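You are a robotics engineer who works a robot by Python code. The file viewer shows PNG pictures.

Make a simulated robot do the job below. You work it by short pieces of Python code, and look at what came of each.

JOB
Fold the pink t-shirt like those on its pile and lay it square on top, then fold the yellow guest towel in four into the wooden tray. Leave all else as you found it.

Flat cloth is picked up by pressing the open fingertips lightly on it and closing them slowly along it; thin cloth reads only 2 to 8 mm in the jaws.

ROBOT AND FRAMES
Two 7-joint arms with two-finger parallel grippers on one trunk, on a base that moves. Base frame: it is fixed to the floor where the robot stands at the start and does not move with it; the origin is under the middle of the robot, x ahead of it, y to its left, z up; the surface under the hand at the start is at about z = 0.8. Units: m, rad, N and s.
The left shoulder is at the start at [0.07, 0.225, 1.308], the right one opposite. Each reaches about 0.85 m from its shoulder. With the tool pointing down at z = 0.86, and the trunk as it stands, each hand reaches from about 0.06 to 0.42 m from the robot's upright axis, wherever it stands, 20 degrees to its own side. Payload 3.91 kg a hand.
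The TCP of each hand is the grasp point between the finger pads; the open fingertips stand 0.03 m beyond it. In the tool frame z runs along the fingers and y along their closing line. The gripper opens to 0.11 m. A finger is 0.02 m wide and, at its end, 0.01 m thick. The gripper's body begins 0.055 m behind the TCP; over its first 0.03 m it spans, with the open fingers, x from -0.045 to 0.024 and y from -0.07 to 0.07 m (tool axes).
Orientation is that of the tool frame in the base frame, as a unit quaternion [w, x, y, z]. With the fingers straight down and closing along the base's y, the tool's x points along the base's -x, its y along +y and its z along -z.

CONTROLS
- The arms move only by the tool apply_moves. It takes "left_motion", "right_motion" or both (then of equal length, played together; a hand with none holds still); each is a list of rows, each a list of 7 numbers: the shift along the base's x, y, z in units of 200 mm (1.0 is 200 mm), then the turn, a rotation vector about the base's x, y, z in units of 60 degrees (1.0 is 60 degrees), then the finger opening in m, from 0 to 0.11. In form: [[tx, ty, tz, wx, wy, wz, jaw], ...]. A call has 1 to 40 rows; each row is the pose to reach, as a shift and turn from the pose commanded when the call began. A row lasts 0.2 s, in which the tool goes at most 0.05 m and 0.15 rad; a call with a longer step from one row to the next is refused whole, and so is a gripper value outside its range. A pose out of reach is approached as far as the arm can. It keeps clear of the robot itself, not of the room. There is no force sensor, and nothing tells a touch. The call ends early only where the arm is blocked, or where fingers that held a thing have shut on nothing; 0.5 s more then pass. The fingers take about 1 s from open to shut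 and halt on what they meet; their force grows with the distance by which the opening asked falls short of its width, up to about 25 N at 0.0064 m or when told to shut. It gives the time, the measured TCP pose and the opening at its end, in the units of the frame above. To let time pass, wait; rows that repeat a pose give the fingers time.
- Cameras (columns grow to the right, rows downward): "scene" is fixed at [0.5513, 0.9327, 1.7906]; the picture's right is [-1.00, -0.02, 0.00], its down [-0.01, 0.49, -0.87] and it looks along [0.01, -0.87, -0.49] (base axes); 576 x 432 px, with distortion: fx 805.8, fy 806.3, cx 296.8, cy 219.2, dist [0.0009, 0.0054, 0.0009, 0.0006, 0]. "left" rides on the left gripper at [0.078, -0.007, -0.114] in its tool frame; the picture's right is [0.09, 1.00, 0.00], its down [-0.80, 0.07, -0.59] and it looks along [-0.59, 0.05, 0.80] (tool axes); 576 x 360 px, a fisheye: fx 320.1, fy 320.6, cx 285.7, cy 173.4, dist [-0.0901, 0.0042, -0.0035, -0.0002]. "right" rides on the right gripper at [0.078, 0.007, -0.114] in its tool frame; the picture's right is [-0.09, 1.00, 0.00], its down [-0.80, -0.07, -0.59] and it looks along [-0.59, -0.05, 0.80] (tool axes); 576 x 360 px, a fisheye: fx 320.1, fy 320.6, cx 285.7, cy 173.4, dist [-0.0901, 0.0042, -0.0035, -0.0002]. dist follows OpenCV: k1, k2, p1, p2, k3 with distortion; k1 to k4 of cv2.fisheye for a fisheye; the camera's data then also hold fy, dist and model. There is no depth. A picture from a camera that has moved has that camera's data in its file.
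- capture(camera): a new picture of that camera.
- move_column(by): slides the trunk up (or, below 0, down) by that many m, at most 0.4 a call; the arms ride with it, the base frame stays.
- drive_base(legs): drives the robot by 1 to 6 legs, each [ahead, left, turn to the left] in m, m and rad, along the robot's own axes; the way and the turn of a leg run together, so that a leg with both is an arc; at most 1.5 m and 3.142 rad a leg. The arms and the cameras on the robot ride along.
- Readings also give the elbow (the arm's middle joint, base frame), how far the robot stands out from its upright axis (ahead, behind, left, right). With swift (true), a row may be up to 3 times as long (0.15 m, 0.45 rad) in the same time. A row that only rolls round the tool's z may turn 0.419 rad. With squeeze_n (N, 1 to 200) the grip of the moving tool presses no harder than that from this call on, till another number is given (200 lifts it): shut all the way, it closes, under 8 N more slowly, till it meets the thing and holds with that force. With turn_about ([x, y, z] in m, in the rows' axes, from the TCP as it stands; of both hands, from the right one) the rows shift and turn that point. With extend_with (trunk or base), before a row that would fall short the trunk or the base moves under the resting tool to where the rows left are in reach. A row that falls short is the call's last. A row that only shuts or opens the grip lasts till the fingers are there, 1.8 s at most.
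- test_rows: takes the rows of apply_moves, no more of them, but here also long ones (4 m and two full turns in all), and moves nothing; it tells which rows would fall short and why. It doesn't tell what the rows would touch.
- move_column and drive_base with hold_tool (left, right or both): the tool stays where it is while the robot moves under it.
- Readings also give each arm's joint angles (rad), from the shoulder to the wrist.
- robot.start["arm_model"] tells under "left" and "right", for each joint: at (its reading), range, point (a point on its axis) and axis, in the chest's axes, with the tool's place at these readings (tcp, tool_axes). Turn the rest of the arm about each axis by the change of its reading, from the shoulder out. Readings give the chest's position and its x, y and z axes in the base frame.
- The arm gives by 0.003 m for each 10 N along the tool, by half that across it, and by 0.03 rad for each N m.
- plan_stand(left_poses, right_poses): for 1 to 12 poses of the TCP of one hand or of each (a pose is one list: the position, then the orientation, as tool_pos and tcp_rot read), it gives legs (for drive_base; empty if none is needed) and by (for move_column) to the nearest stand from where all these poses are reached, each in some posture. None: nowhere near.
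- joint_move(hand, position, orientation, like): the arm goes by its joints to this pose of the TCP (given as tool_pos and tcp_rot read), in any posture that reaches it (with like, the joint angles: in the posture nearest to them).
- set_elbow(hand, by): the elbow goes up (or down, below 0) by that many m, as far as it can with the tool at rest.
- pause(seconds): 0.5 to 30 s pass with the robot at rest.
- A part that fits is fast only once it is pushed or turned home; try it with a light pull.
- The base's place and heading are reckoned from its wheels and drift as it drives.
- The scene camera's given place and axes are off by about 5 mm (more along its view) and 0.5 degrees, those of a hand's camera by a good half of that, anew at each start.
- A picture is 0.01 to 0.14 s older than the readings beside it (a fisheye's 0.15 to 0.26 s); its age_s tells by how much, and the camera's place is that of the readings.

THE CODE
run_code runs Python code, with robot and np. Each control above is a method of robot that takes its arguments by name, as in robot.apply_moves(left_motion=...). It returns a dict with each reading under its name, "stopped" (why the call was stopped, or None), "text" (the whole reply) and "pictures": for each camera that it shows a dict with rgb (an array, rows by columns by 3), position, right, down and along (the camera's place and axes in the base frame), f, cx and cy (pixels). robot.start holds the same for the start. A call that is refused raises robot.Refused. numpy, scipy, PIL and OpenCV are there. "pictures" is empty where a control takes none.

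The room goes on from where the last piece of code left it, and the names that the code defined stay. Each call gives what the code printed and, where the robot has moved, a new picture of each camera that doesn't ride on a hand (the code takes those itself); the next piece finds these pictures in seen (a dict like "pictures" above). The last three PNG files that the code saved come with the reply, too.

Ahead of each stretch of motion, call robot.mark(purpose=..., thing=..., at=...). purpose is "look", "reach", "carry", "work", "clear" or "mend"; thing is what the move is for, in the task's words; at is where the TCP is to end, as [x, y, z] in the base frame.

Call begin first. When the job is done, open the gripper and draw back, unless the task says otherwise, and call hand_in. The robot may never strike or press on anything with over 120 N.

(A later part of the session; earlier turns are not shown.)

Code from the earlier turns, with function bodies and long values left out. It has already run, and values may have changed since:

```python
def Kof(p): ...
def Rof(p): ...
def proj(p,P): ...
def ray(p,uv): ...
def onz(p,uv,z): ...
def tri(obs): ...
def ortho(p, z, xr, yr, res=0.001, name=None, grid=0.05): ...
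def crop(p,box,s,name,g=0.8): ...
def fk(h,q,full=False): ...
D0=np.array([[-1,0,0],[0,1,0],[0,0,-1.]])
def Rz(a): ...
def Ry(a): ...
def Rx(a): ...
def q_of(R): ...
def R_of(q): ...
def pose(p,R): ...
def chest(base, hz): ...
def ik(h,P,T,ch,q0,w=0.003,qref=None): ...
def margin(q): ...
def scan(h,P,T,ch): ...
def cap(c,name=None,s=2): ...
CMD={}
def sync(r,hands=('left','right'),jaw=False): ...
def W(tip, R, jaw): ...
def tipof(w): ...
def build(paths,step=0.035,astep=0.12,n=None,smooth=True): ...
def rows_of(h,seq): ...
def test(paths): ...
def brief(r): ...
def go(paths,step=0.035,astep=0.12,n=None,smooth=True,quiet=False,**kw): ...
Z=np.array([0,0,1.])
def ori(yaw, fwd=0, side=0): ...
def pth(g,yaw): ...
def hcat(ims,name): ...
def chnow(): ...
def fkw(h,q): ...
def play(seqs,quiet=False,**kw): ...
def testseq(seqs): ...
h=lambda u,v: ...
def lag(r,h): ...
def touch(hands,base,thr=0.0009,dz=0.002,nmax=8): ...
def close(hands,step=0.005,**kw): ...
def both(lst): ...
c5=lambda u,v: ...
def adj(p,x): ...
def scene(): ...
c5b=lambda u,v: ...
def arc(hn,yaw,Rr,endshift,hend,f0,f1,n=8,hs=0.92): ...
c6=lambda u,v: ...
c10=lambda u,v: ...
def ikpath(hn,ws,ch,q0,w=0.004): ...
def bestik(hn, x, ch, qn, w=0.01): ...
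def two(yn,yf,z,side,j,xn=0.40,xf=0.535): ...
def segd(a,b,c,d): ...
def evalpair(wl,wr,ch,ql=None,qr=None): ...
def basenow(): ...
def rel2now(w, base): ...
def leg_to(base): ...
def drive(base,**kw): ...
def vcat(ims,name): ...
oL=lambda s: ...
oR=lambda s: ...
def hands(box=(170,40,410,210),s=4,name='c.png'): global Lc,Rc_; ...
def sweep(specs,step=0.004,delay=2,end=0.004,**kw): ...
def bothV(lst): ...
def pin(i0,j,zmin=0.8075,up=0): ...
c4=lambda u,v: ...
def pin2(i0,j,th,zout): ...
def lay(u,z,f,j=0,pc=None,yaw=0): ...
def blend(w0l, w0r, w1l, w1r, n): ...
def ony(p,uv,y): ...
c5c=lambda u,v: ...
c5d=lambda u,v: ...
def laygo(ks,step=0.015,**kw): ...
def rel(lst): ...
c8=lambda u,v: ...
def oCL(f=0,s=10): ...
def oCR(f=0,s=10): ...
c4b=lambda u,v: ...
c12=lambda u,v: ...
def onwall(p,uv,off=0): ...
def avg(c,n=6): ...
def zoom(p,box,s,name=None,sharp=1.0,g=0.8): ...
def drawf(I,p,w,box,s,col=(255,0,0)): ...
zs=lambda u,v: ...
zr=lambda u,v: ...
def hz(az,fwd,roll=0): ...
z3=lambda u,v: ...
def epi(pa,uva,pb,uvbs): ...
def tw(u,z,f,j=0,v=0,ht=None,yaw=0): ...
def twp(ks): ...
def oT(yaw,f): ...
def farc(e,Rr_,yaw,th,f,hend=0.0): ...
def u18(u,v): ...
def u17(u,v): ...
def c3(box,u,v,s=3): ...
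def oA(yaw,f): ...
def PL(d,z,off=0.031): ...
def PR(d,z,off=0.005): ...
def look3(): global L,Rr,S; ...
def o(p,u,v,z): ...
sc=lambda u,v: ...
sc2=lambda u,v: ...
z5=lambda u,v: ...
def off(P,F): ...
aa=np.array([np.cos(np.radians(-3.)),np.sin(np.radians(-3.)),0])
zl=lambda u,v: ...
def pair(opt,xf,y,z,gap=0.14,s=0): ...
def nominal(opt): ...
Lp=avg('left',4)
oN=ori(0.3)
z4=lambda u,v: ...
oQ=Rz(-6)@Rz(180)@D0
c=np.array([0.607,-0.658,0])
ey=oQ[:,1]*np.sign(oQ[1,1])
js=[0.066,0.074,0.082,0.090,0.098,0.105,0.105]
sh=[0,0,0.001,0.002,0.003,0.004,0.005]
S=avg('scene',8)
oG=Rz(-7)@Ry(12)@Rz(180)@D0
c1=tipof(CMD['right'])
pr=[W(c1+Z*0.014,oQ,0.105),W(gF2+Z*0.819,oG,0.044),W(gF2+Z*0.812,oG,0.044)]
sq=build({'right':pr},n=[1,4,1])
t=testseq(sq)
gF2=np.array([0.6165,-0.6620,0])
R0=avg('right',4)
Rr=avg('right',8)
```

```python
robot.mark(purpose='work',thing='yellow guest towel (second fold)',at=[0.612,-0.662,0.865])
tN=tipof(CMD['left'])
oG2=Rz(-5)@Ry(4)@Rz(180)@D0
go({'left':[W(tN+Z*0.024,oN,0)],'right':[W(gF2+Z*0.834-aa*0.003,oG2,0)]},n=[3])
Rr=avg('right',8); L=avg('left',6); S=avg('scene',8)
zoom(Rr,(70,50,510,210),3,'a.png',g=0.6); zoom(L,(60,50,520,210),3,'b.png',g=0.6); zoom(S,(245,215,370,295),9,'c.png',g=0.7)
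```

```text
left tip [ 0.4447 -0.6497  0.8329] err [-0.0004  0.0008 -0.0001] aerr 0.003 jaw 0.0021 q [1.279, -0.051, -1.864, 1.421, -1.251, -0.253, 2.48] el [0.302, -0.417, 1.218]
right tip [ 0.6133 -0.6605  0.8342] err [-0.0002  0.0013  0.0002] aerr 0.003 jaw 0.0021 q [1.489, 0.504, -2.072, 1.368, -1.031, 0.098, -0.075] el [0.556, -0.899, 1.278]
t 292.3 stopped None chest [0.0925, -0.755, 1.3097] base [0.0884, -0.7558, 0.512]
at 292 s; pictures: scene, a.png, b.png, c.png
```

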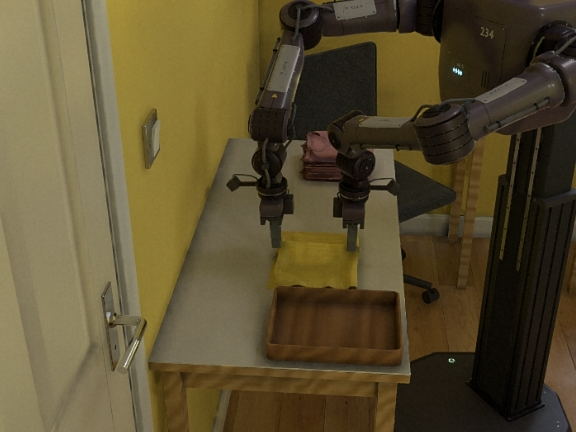

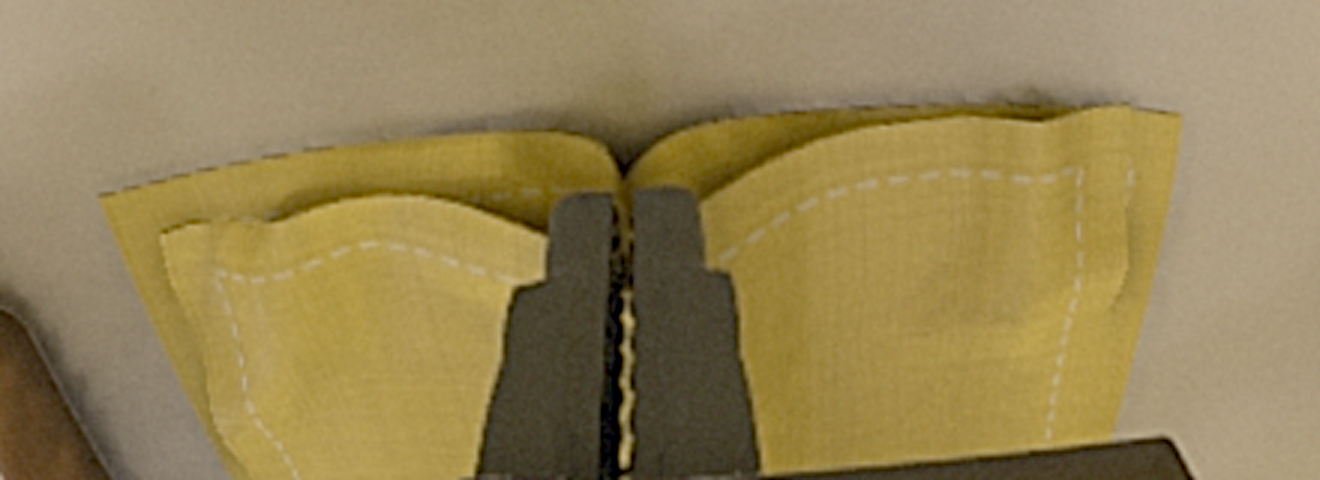

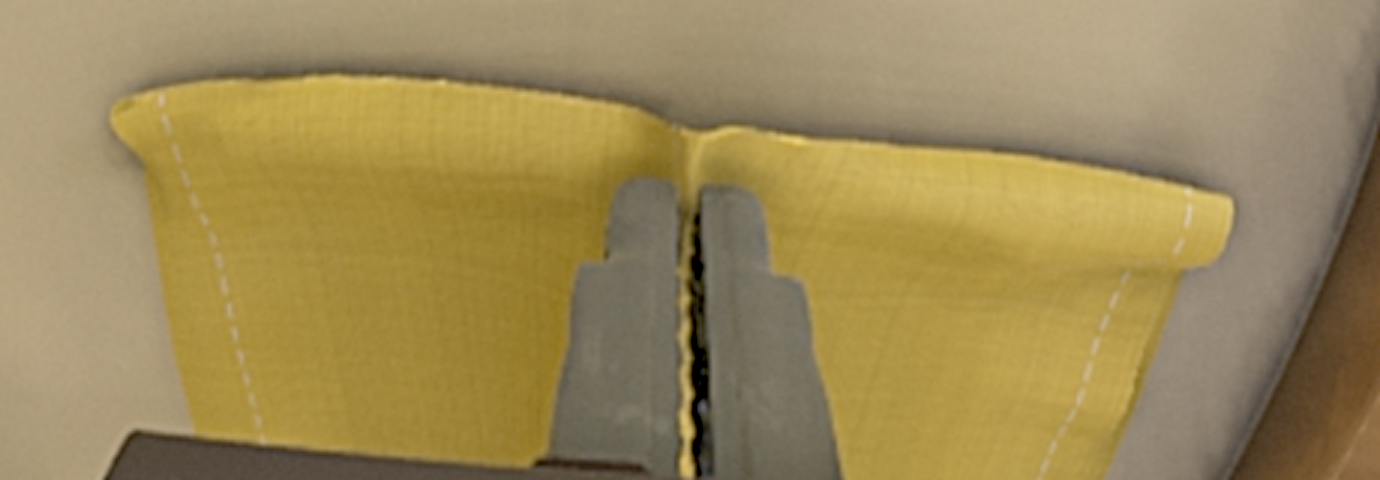

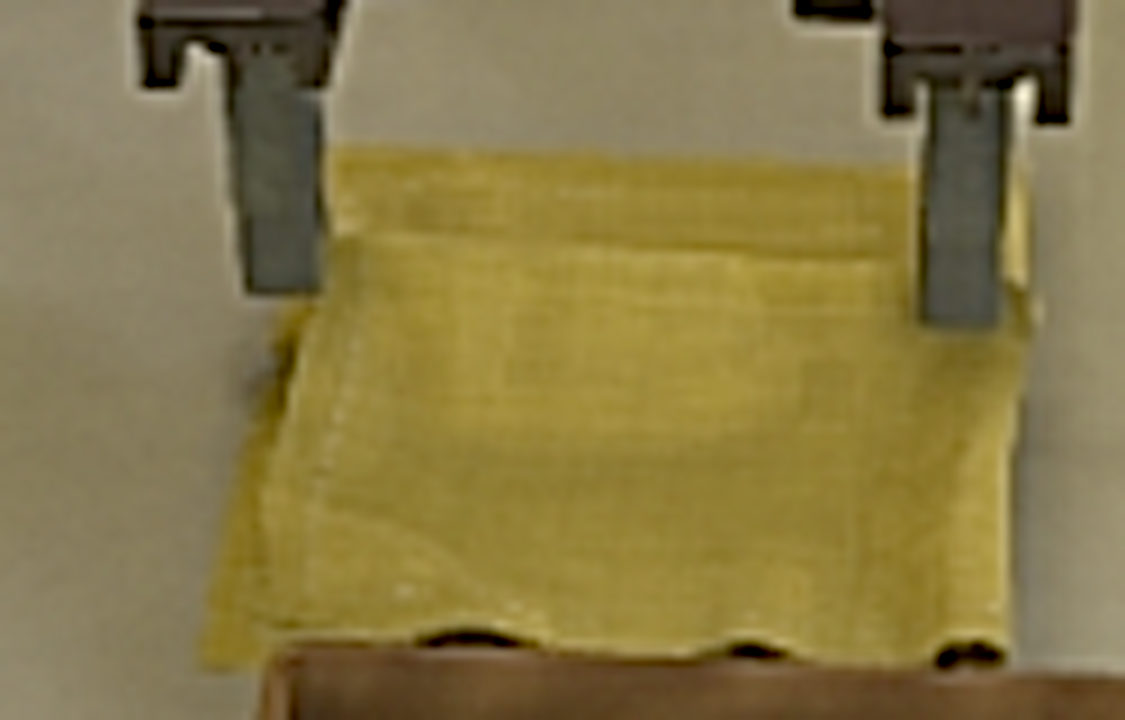

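```python
Rr=avg('right',16); S=avg('scene',16)
hcat([zoom(Rr,(240,85,320,185),10,g=0.5),zoom(S,(262,228,302,278),20,g=0.6)],'a.png')
for nm,(u,v,z) in {'low L':(98,195,.802),'low R':(1182,116,.802),'up L':(161,234,.805),'up R':(1130,104,.805)}.items():
    print(nm,onz(Rr,(70+(u+.5)/3-.5,50+(v+.5)/3-.5),z)[0].round(4))
```

```text
low L [ 0.6344 -0.5337  0.802 ]
low R [ 0.6094 -0.7793  0.802 ]
up L [ 0.6211 -0.5487  0.805 ]
up R [ 0.6146 -0.7631  0.805 ]
at 292 s; pictures: a.png
```

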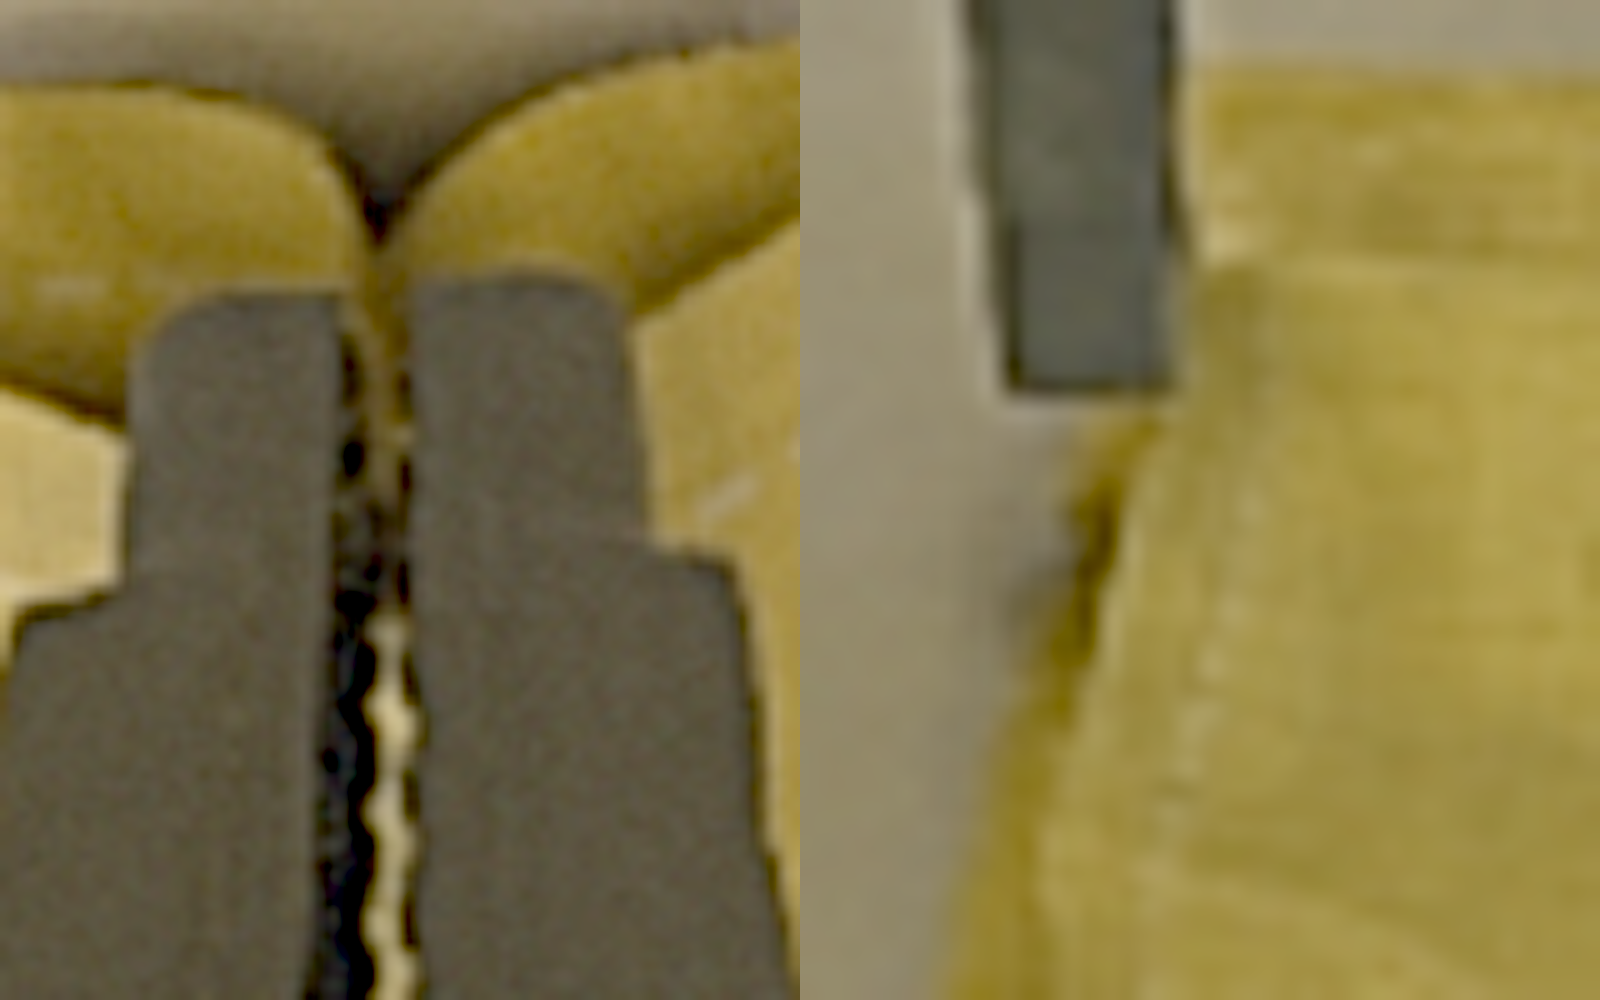

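```python
cr=(240+380/10-.5,85+240/10-.5)
for z in (0.81,0.815,0.82,0.825,0.83,0.835):
    P=onz(Rr,cr,z)[0]; print(P.round(4),((proj(S,P[None])[0]-[262,228]+.5)*20+[800,0]).round(0))
print('tip',((proj(S,np.array([tipof(CMD['right'])+[0,0.01,0]]))[0]-[262,228]+.5)*20+[800,0]).round(0))
for u,v in [(100,88),(250,100),(330,160),(430,185),(550,90),(700,48)]:
    print(onz(Rr,(240+u/10-.5,85+v/10-.5),0.803)[0].round(4))
ortho(Rr,0.802,(0.58,0.66),(-0.82,-0.50),0.00022,'a.png')
```

```text
[ 0.6138 -0.6552  0.81  ] [1106.  529.]
[ 0.6165 -0.6558  0.815 ] [1082.  489.]
[ 0.6192 -0.6564  0.82  ] [1059.  449.]
[ 0.6218 -0.657   0.825 ] [1035.  408.]
[ 0.6245 -0.6576  0.83  ] [1012.  368.]
[ 0.6272 -0.6582  0.835 ] [988. 327.]
tip [1106.  365.]
[ 0.6234 -0.6402  0.803 ]
[ 0.6208 -0.6487  0.803 ]
[ 0.616  -0.6525  0.803 ]
[ 0.6132 -0.658   0.803 ]
[ 0.6182 -0.6661  0.803 ]
[ 0.6195 -0.6751  0.803 ]
at 292 s; pictures: a.png
```

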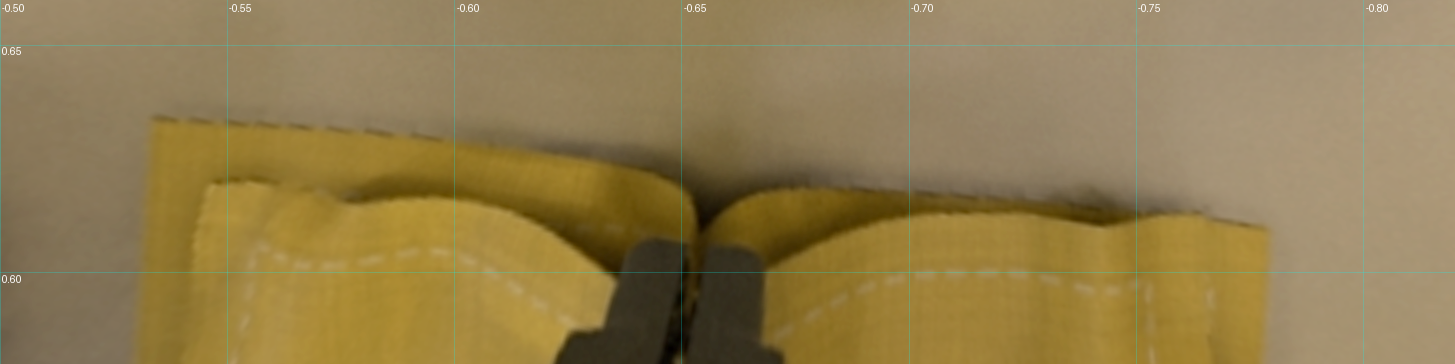

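```python
R30=Rr
robot.mark(purpose='mend',thing='yellow guest towel (lower layer fin)',at=[0.635,-0.66,0.855])
t0=tipof(CMD['right']); oH=Rz(-6)@Ry(14)@Rz(180)@D0
pr=[W(t0,oG2,0.018),W(t0,oG2,0.022),W((0.630,-0.661,0.826),oH,0.022)]
sq=build({'right':pr},n=[1,1,3]); t=testseq(sq); print(t)
if t.startswith('every'):
    play(sq); Rr=avg('right',12); S=avg('scene',12)
    hcat([zoom(Rr,(220,90,340,190),9,g=0.55),zoom(S,(255,222,305,278),16,g=0.6)],'a.png'); zoom(Rr,(70,70,510,230),3,'b.png',g=0.6)
```

```text
every row is in reach
left tip [ 0.4449 -0.6497  0.8328] err [-0.0002  0.0008 -0.0002] aerr 0.003 jaw 0.0021 q [1.279, -0.051, -1.864, 1.422, -1.251, -0.253, 2.48] el [0.302, -0.416, 1.218]
right tip [ 0.63   -0.6588  0.8256] err [-0.      0.0023 -0.0004] aerr 0.002 jaw 0.0221 q [1.438, 0.419, -2.079, 1.077, -1.066, 0.379, -0.234] el [0.552, -0.8741, 1.263]
t 294.2 stopped None chest [0.0931, -0.7547, 1.3097] base [0.0885, -0.7558, 0.512]
at 294 s; pictures: scene, a.png, b.png
```

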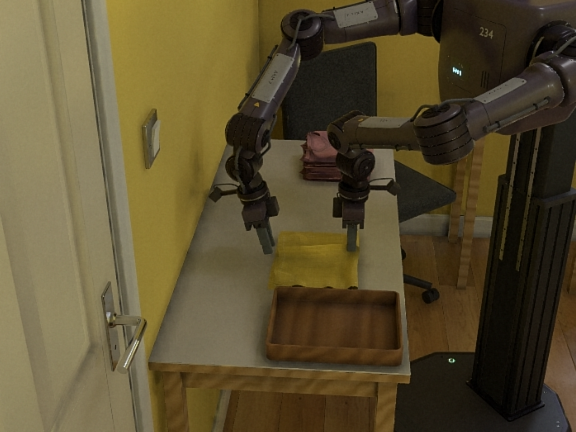

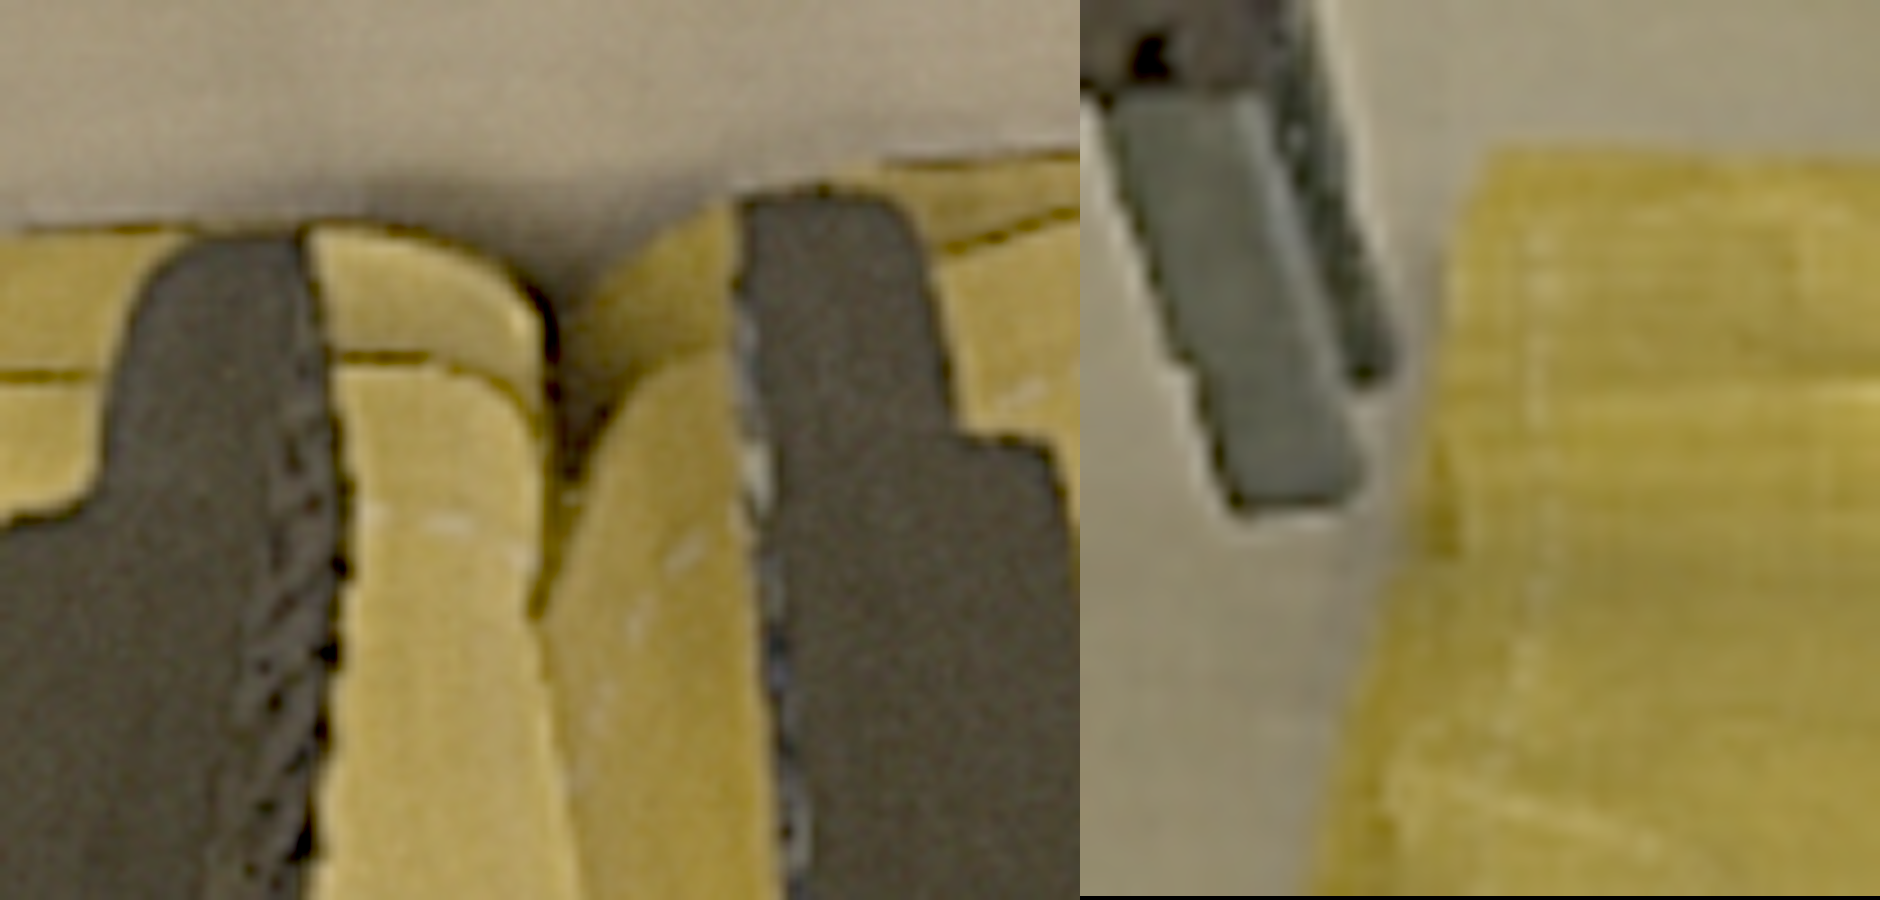

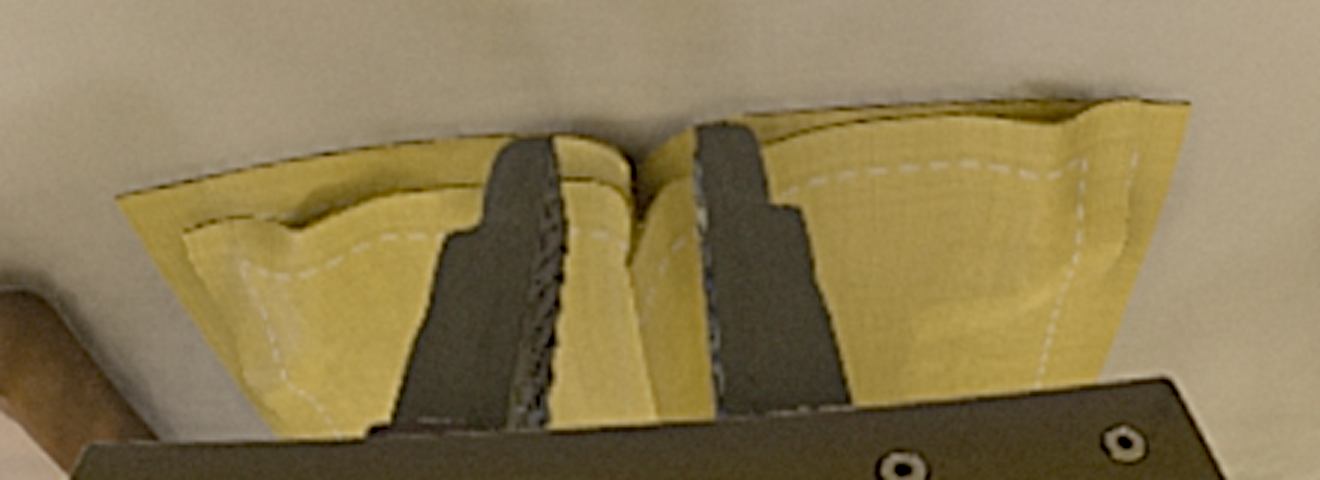

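```python
z9=lambda u,v:(220+(u+.5)/9-.5,90+(v+.5)/9-.5)
sS=lambda P:((proj(S,np.array([P]))[0]-[255,222]+.5)*16+[1080,0]).round(0)
for nm,uv in (('upper',(535,625)),('lower',(566,500))):
    for z in (0.812,0.817,0.822,0.827,0.832,0.837):
        P=onz(Rr,z9(*uv),z)[0]; print(nm,P.round(4),sS(P))
print(tri([(Rr,z9(566,500)),(R30,(240+385/10-.5,85+330/10-.5))]))
z3=lambda u,v:(70+(u+.5)/3-.5,70+(v+.5)/3-.5)
for nm,(u,v,z) in {'low L':(115,197,.802),'low R':(1191,103,.802),'up L':(183,232,.805),'up R':(1138,100,.805),'low footL':(520,135,.802),'low footR':(780,114,.802),'up footL':(470,185,.805),'up footR':(880,118,.804)}.items():
    print(nm,onz(Rr,z3(u,v),z)[0].round(4))
zoom(S,(262,225,372,295),11,'a.png',g=0.6,sharp=1.5)
```

```text
upper [ 0.5948 -0.647   0.812 ] [1567.  539.]
upper [ 0.6002 -0.6481  0.817 ] [1529.  505.]
upper [ 0.6056 -0.6492  0.822 ] [1492.  470.]
upper [ 0.611  -0.6503  0.827 ] [1454.  436.]
upper [ 0.6164 -0.6514  0.832 ] [1416.  401.]
upper [ 0.6218 -0.6525  0.837 ] [1378.  367.]
lower [ 0.6064 -0.6515  0.812 ] [1487.  522.]
lower [ 0.6114 -0.6525  0.817 ] [1452.  488.]
lower [ 0.6163 -0.6534  0.822 ] [1418.  454.]
lower [ 0.6213 -0.6543  0.827 ] [1383.  420.]
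lower [ 0.6263 -0.6553  0.832 ] [1348.  386.]
lower [ 0.6313 -0.6562  0.837 ] [1313.  353.]
(array([ 0.61292028, -0.6541012 ,  0.81868814]), [0.0013, 0.0013])
low L [ 0.6352 -0.5339  0.802 ]
low R [ 0.6126 -0.7755  0.802 ]
up L [ 0.6223 -0.5487  0.805 ]
up R [ 0.6173 -0.7591  0.805 ]
low footL [ 0.6265 -0.6321  0.802 ]
low footR [ 0.6213 -0.6825  0.802 ]
up footL [ 0.6186 -0.6195  0.805 ]
up footR [ 0.6187 -0.7019  0.804 ]
at 294 s; pictures: a.png
```

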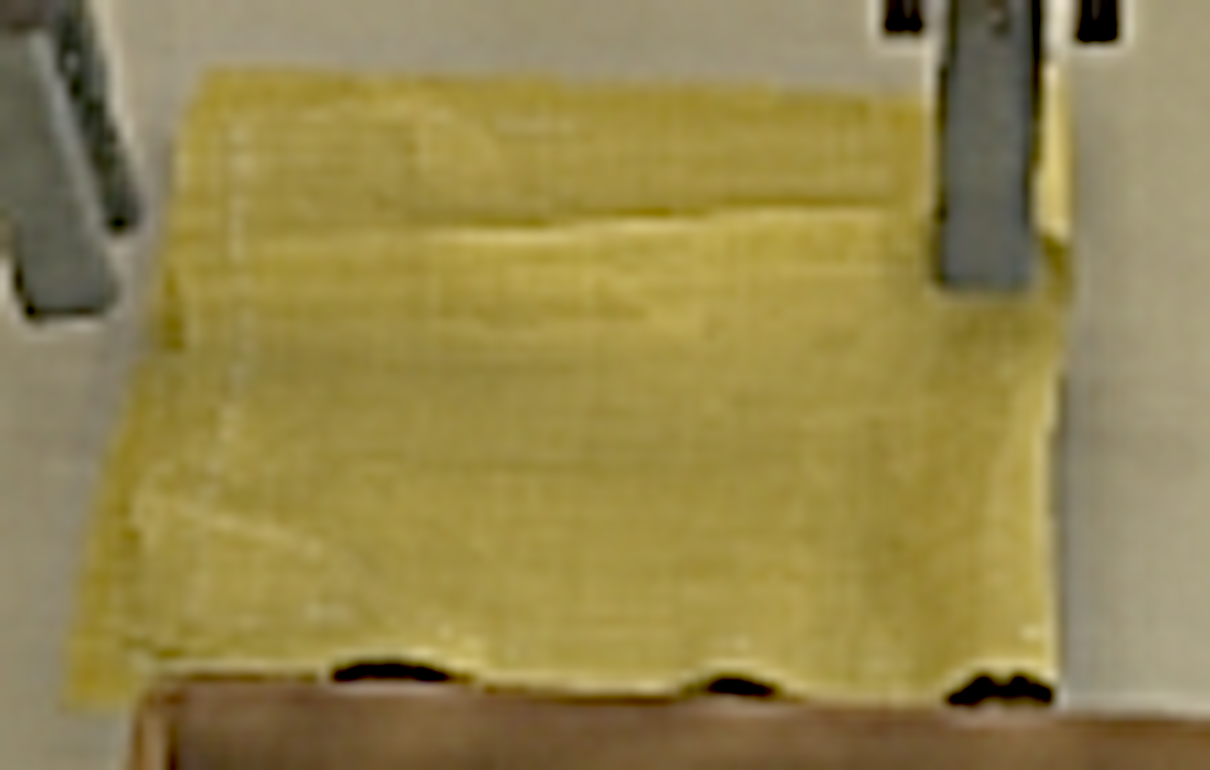

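```python
oG3=Rz(-4)@Rz(180)@D0
gF3=np.array([0.609,-0.6575,0])
robot.mark(purpose='reach',thing='yellow guest towel (both ridges at the far edge)',at=[0.609,-0.657,0.833])
pr=[W(gF3+Z*0.820+aa*0.002,oG3,0.026),W(gF3+Z*0.803,oG3,0.026)]
sq=build({'right':pr},n=[3,2]); t=testseq(sq); print(t)
play(sq); R0=avg('right',8)
zoom(R0,(170,60,400,190),6,'a.png',g=0.55)
```

```text
every row is in reach
left tip [ 0.4449 -0.6498  0.8328] err [-0.0002  0.0007 -0.0002] aerr 0.003 jaw 0.0021 q [1.278, -0.052, -1.864, 1.419, -1.25, -0.253, 2.478] el [0.302, -0.417, 1.219]
right tip [ 0.6085 -0.656   0.8029] err [-0.0005  0.0014 -0.0001] aerr 0.004 jaw 0.0261 q [1.438, 0.461, -2.114, 1.358, -0.955, -0.002, -0.058] el [0.554, -0.887, 1.264]
t 295.5 stopped None chest [0.0927, -0.7549, 1.3104] base [0.0885, -0.7558, 0.512]
at 296 s; pictures: scene, a.png
```

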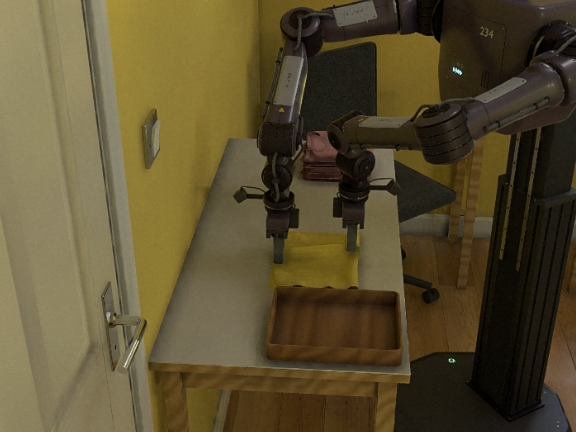

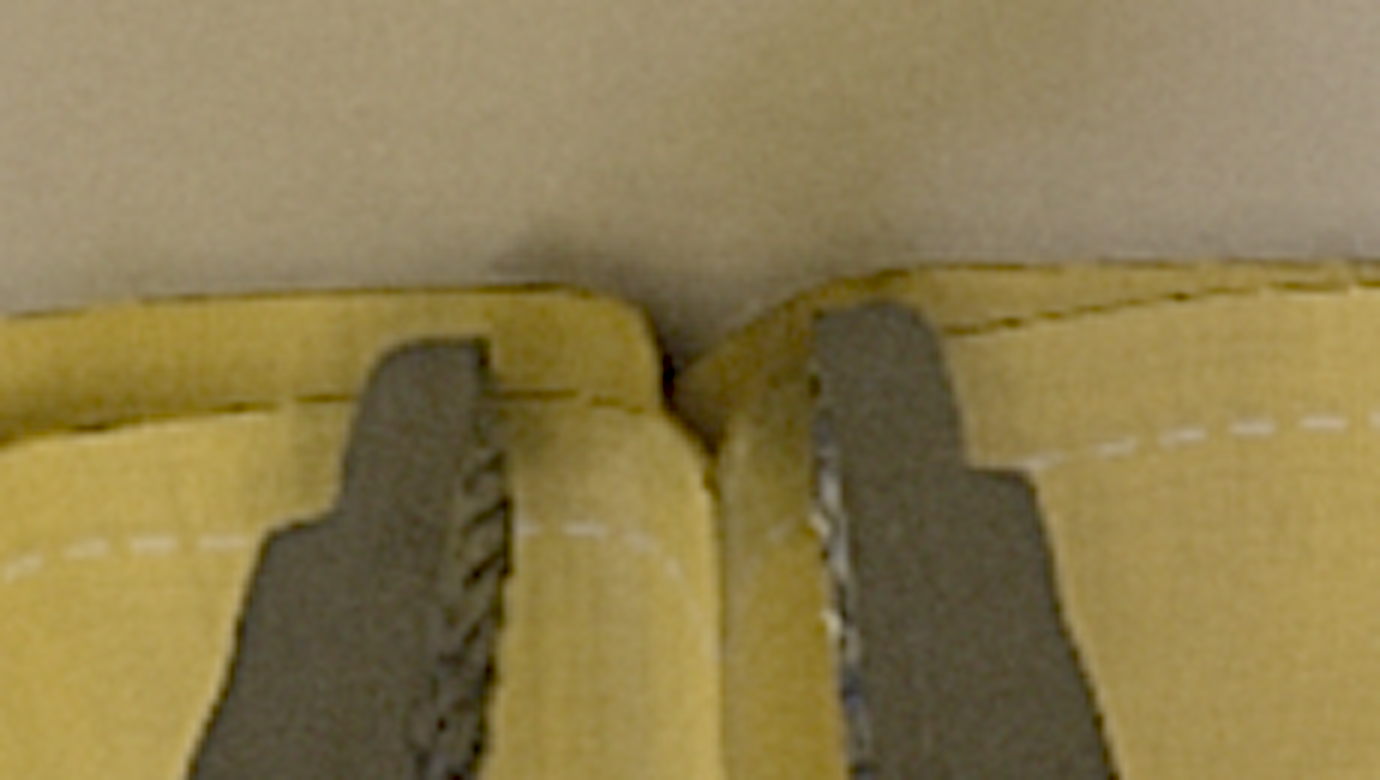

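```python
p,R,j=CMD['right']
play({'right':[(p-Z*0.0008,R,jj) for jj in (0.021,0.016,0.011,0.006,0.0)]})
Rr=avg('right',8)
vcat([zoom(Rr,(170,60,400,190),6,g=0.55),ortho(Rr,0.802,(0.58,0.66),(-0.82,-0.50),0.00022)],'a.png')
```

```text
left tip [ 0.4446 -0.6497  0.8329] err [-0.0005  0.0008 -0.0001] aerr 0.003 jaw 0.0021 q [1.278, -0.052, -1.864, 1.419, -1.25, -0.253, 2.478] el [0.302, -0.417, 1.219]
right tip [ 0.6089 -0.656   0.8028] err [-0.0003  0.0016  0.0006] aerr 0.007 jaw 0.0035 q [1.438, 0.457, -2.114, 1.354, -0.958, -0.005, -0.058] el [0.553, -0.886, 1.264]
t 297.9 stopped None chest [0.0921, -0.755, 1.3104] base [0.0884, -0.7558, 0.512]
at 298 s; pictures: scene, a.png
```

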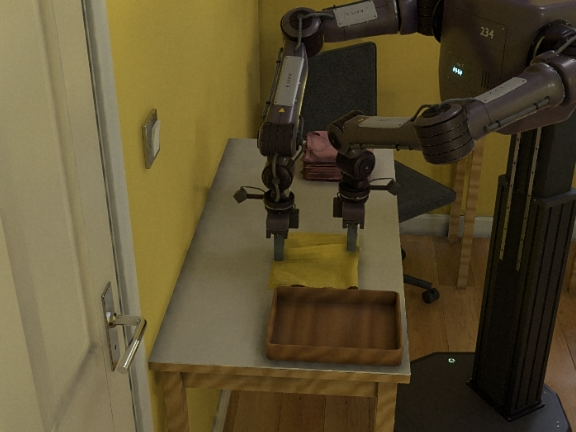

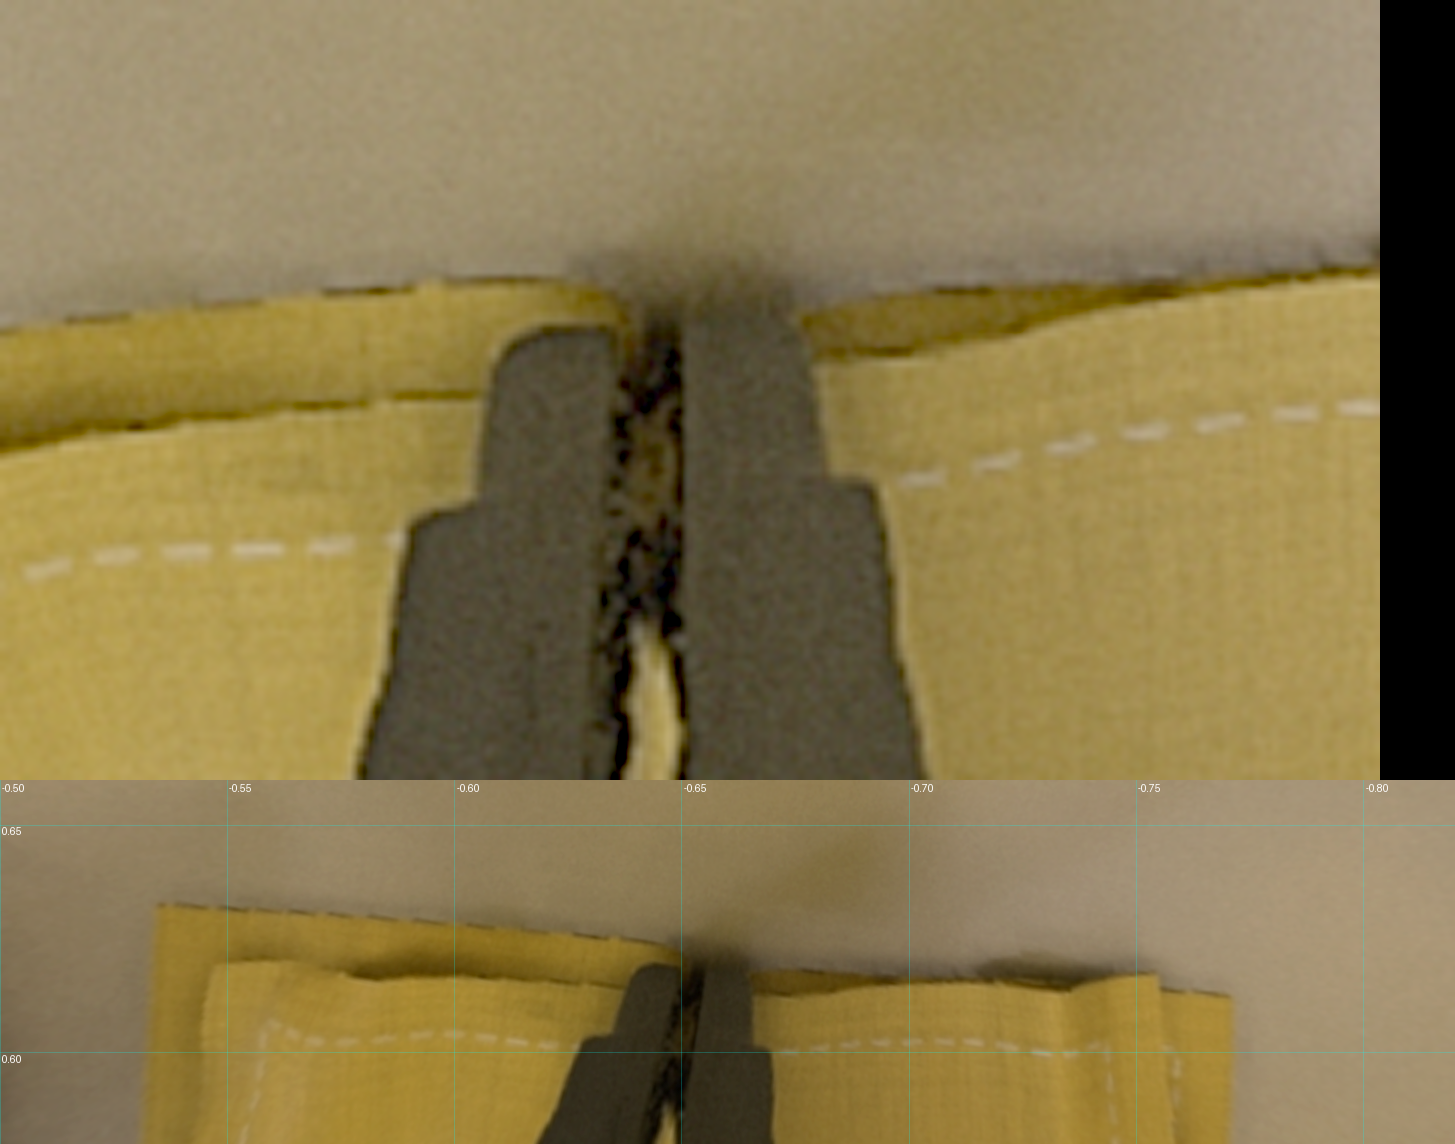

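```python
robot.mark(purpose='work',thing='yellow guest towel (second fold)',at=[0.60,-0.657,0.90])
hN=np.array([0.4451,-0.6505,0]); hF=np.array([0.609,-0.6575,0])
pl=[W(hN+Z*0.840-aa*0.001,oN,0),W(hN+Z*0.875-aa*0.008,oN,0)]; pr=[W(hF+Z*0.832-aa*0.001,oG3,0),W(hF+Z*0.872-aa*0.008,oG3,0)]
go({'left':pl,'right':pr},n=[2,3])
Rr=avg('right',6); L=avg('left',6); S=avg('scene',8)
crop(Rr,(0,0,576,230),2,'a.png'); crop(L,(0,0,576,230),2,'b.png'); zoom(S,(245,195,375,305),8,'c.png',g=0.7)
```

```text
left tip [ 0.4363 -0.649   0.8752] err [-0.0009  0.0011  0.0002] aerr 0.002 jaw 0.0021 q [1.388, -0.026, -1.847, 1.559, -1.295, -0.187, 2.588] el [0.306, -0.405, 1.25]
right tip [ 0.601  -0.6559  0.8727] err [-0.0002  0.0013  0.0007] aerr 0.007 jaw 0.0034 q [1.571, 0.539, -2.049, 1.539, -1.093, 0.005, 0.014] el [0.558, -0.908, 1.301]
t 299.4 stopped None chest [0.0922, -0.7551, 1.3097] base [0.0884, -0.7558, 0.512]
at 299 s; pictures: scene, a.png, b.png, c.png
```

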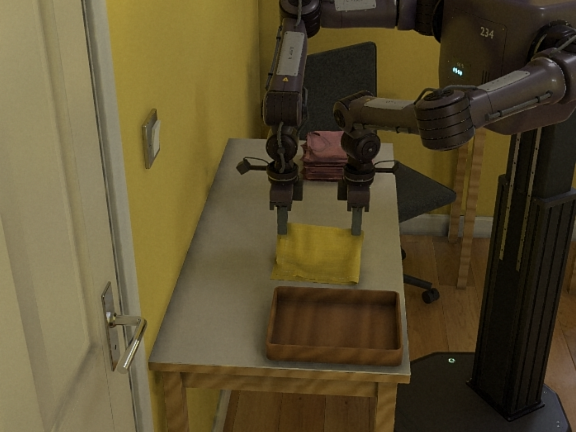

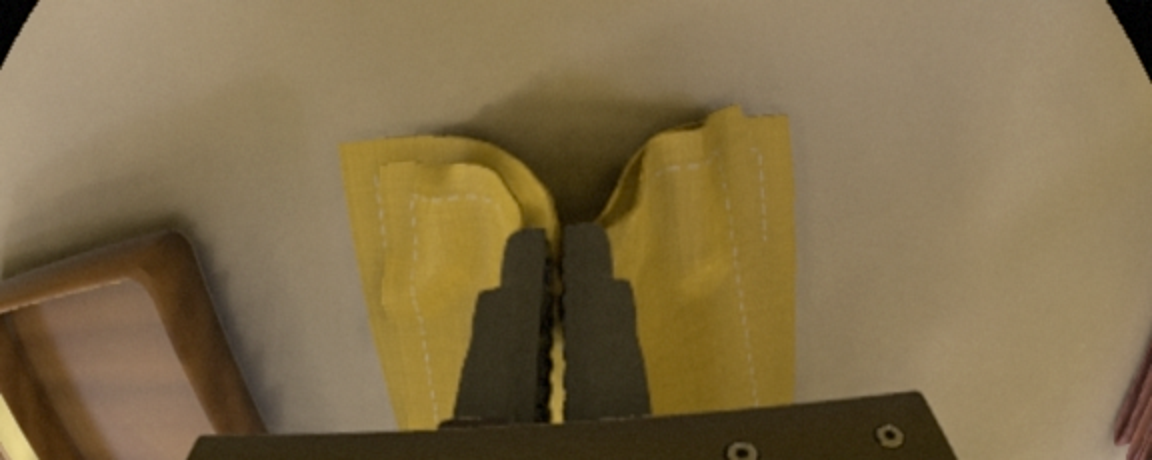

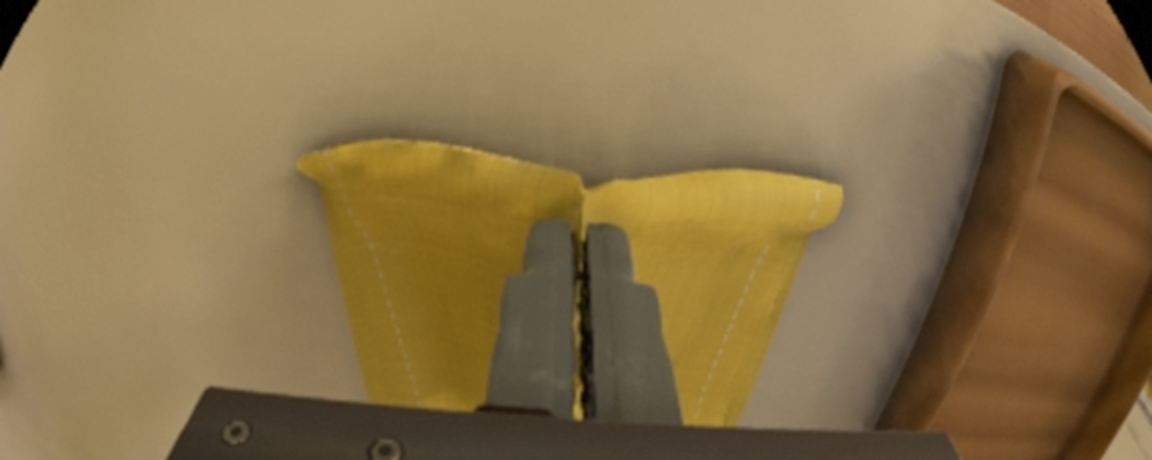

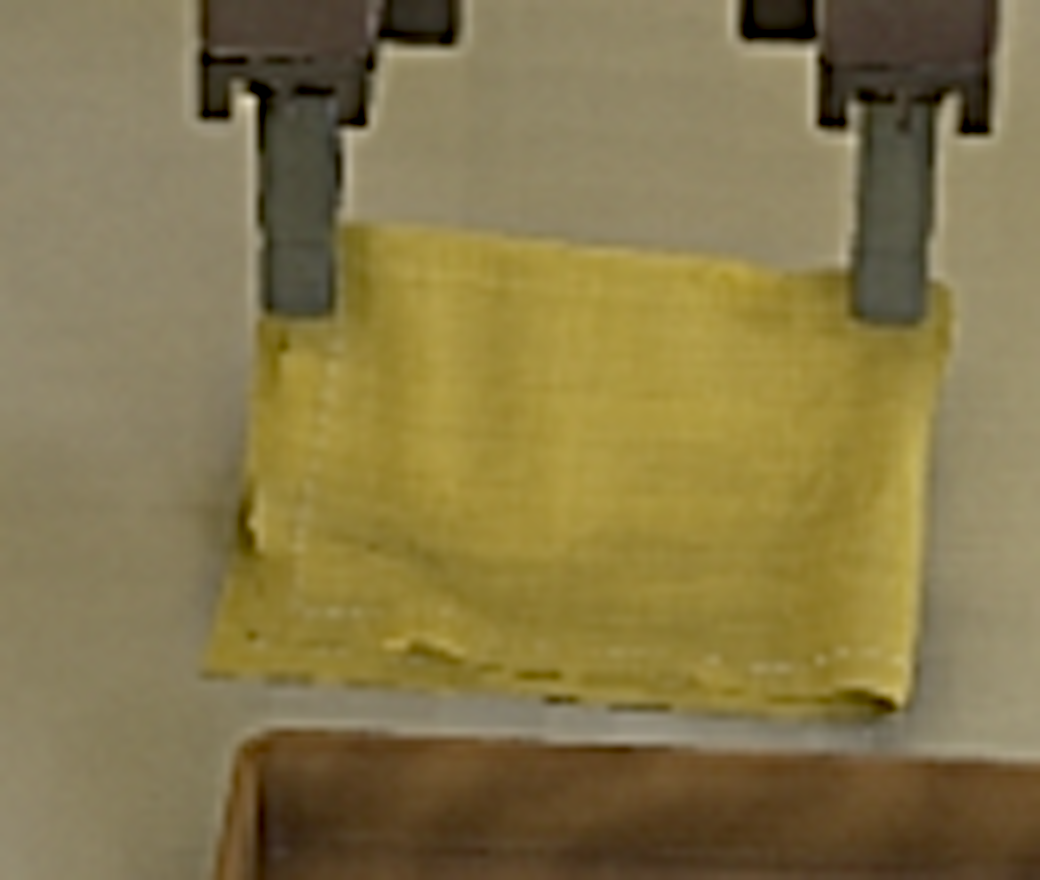

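```python
A=ortho(L,0.847,(0.33,0.65),(-0.52,-0.25),0.0005); B=ortho(Rr,0.847,(0.33,0.65),(-0.52,-0.25),0.0005); C=ortho(S,0.847,(0.33,0.65),(-0.52,-0.25),0.0005); hcat([A,B,C],'a.png')
A=ortho(Lp,0.847,(0.33,0.65),(-0.52,-0.25),0.0005); B=ortho(Lp,0.806,(0.33,0.65),(-0.52,-0.25),0.0005); C=ortho(S,0.806,(0.33,0.65),(-0.52,-0.25),0.0005); hcat([A,B,C],'b.png')
for hn,p in (('right',Rr),('left',L)):
    t=tipof(CMD[hn]); print(hn,((proj(S,np.array([t+[0,0.011,0]]))[0]-[245,195]+.5)*8).round(0))
```

```text
right [301. 305.]
left [886. 317.]
at 299 s; pictures: a.png, b.png
```

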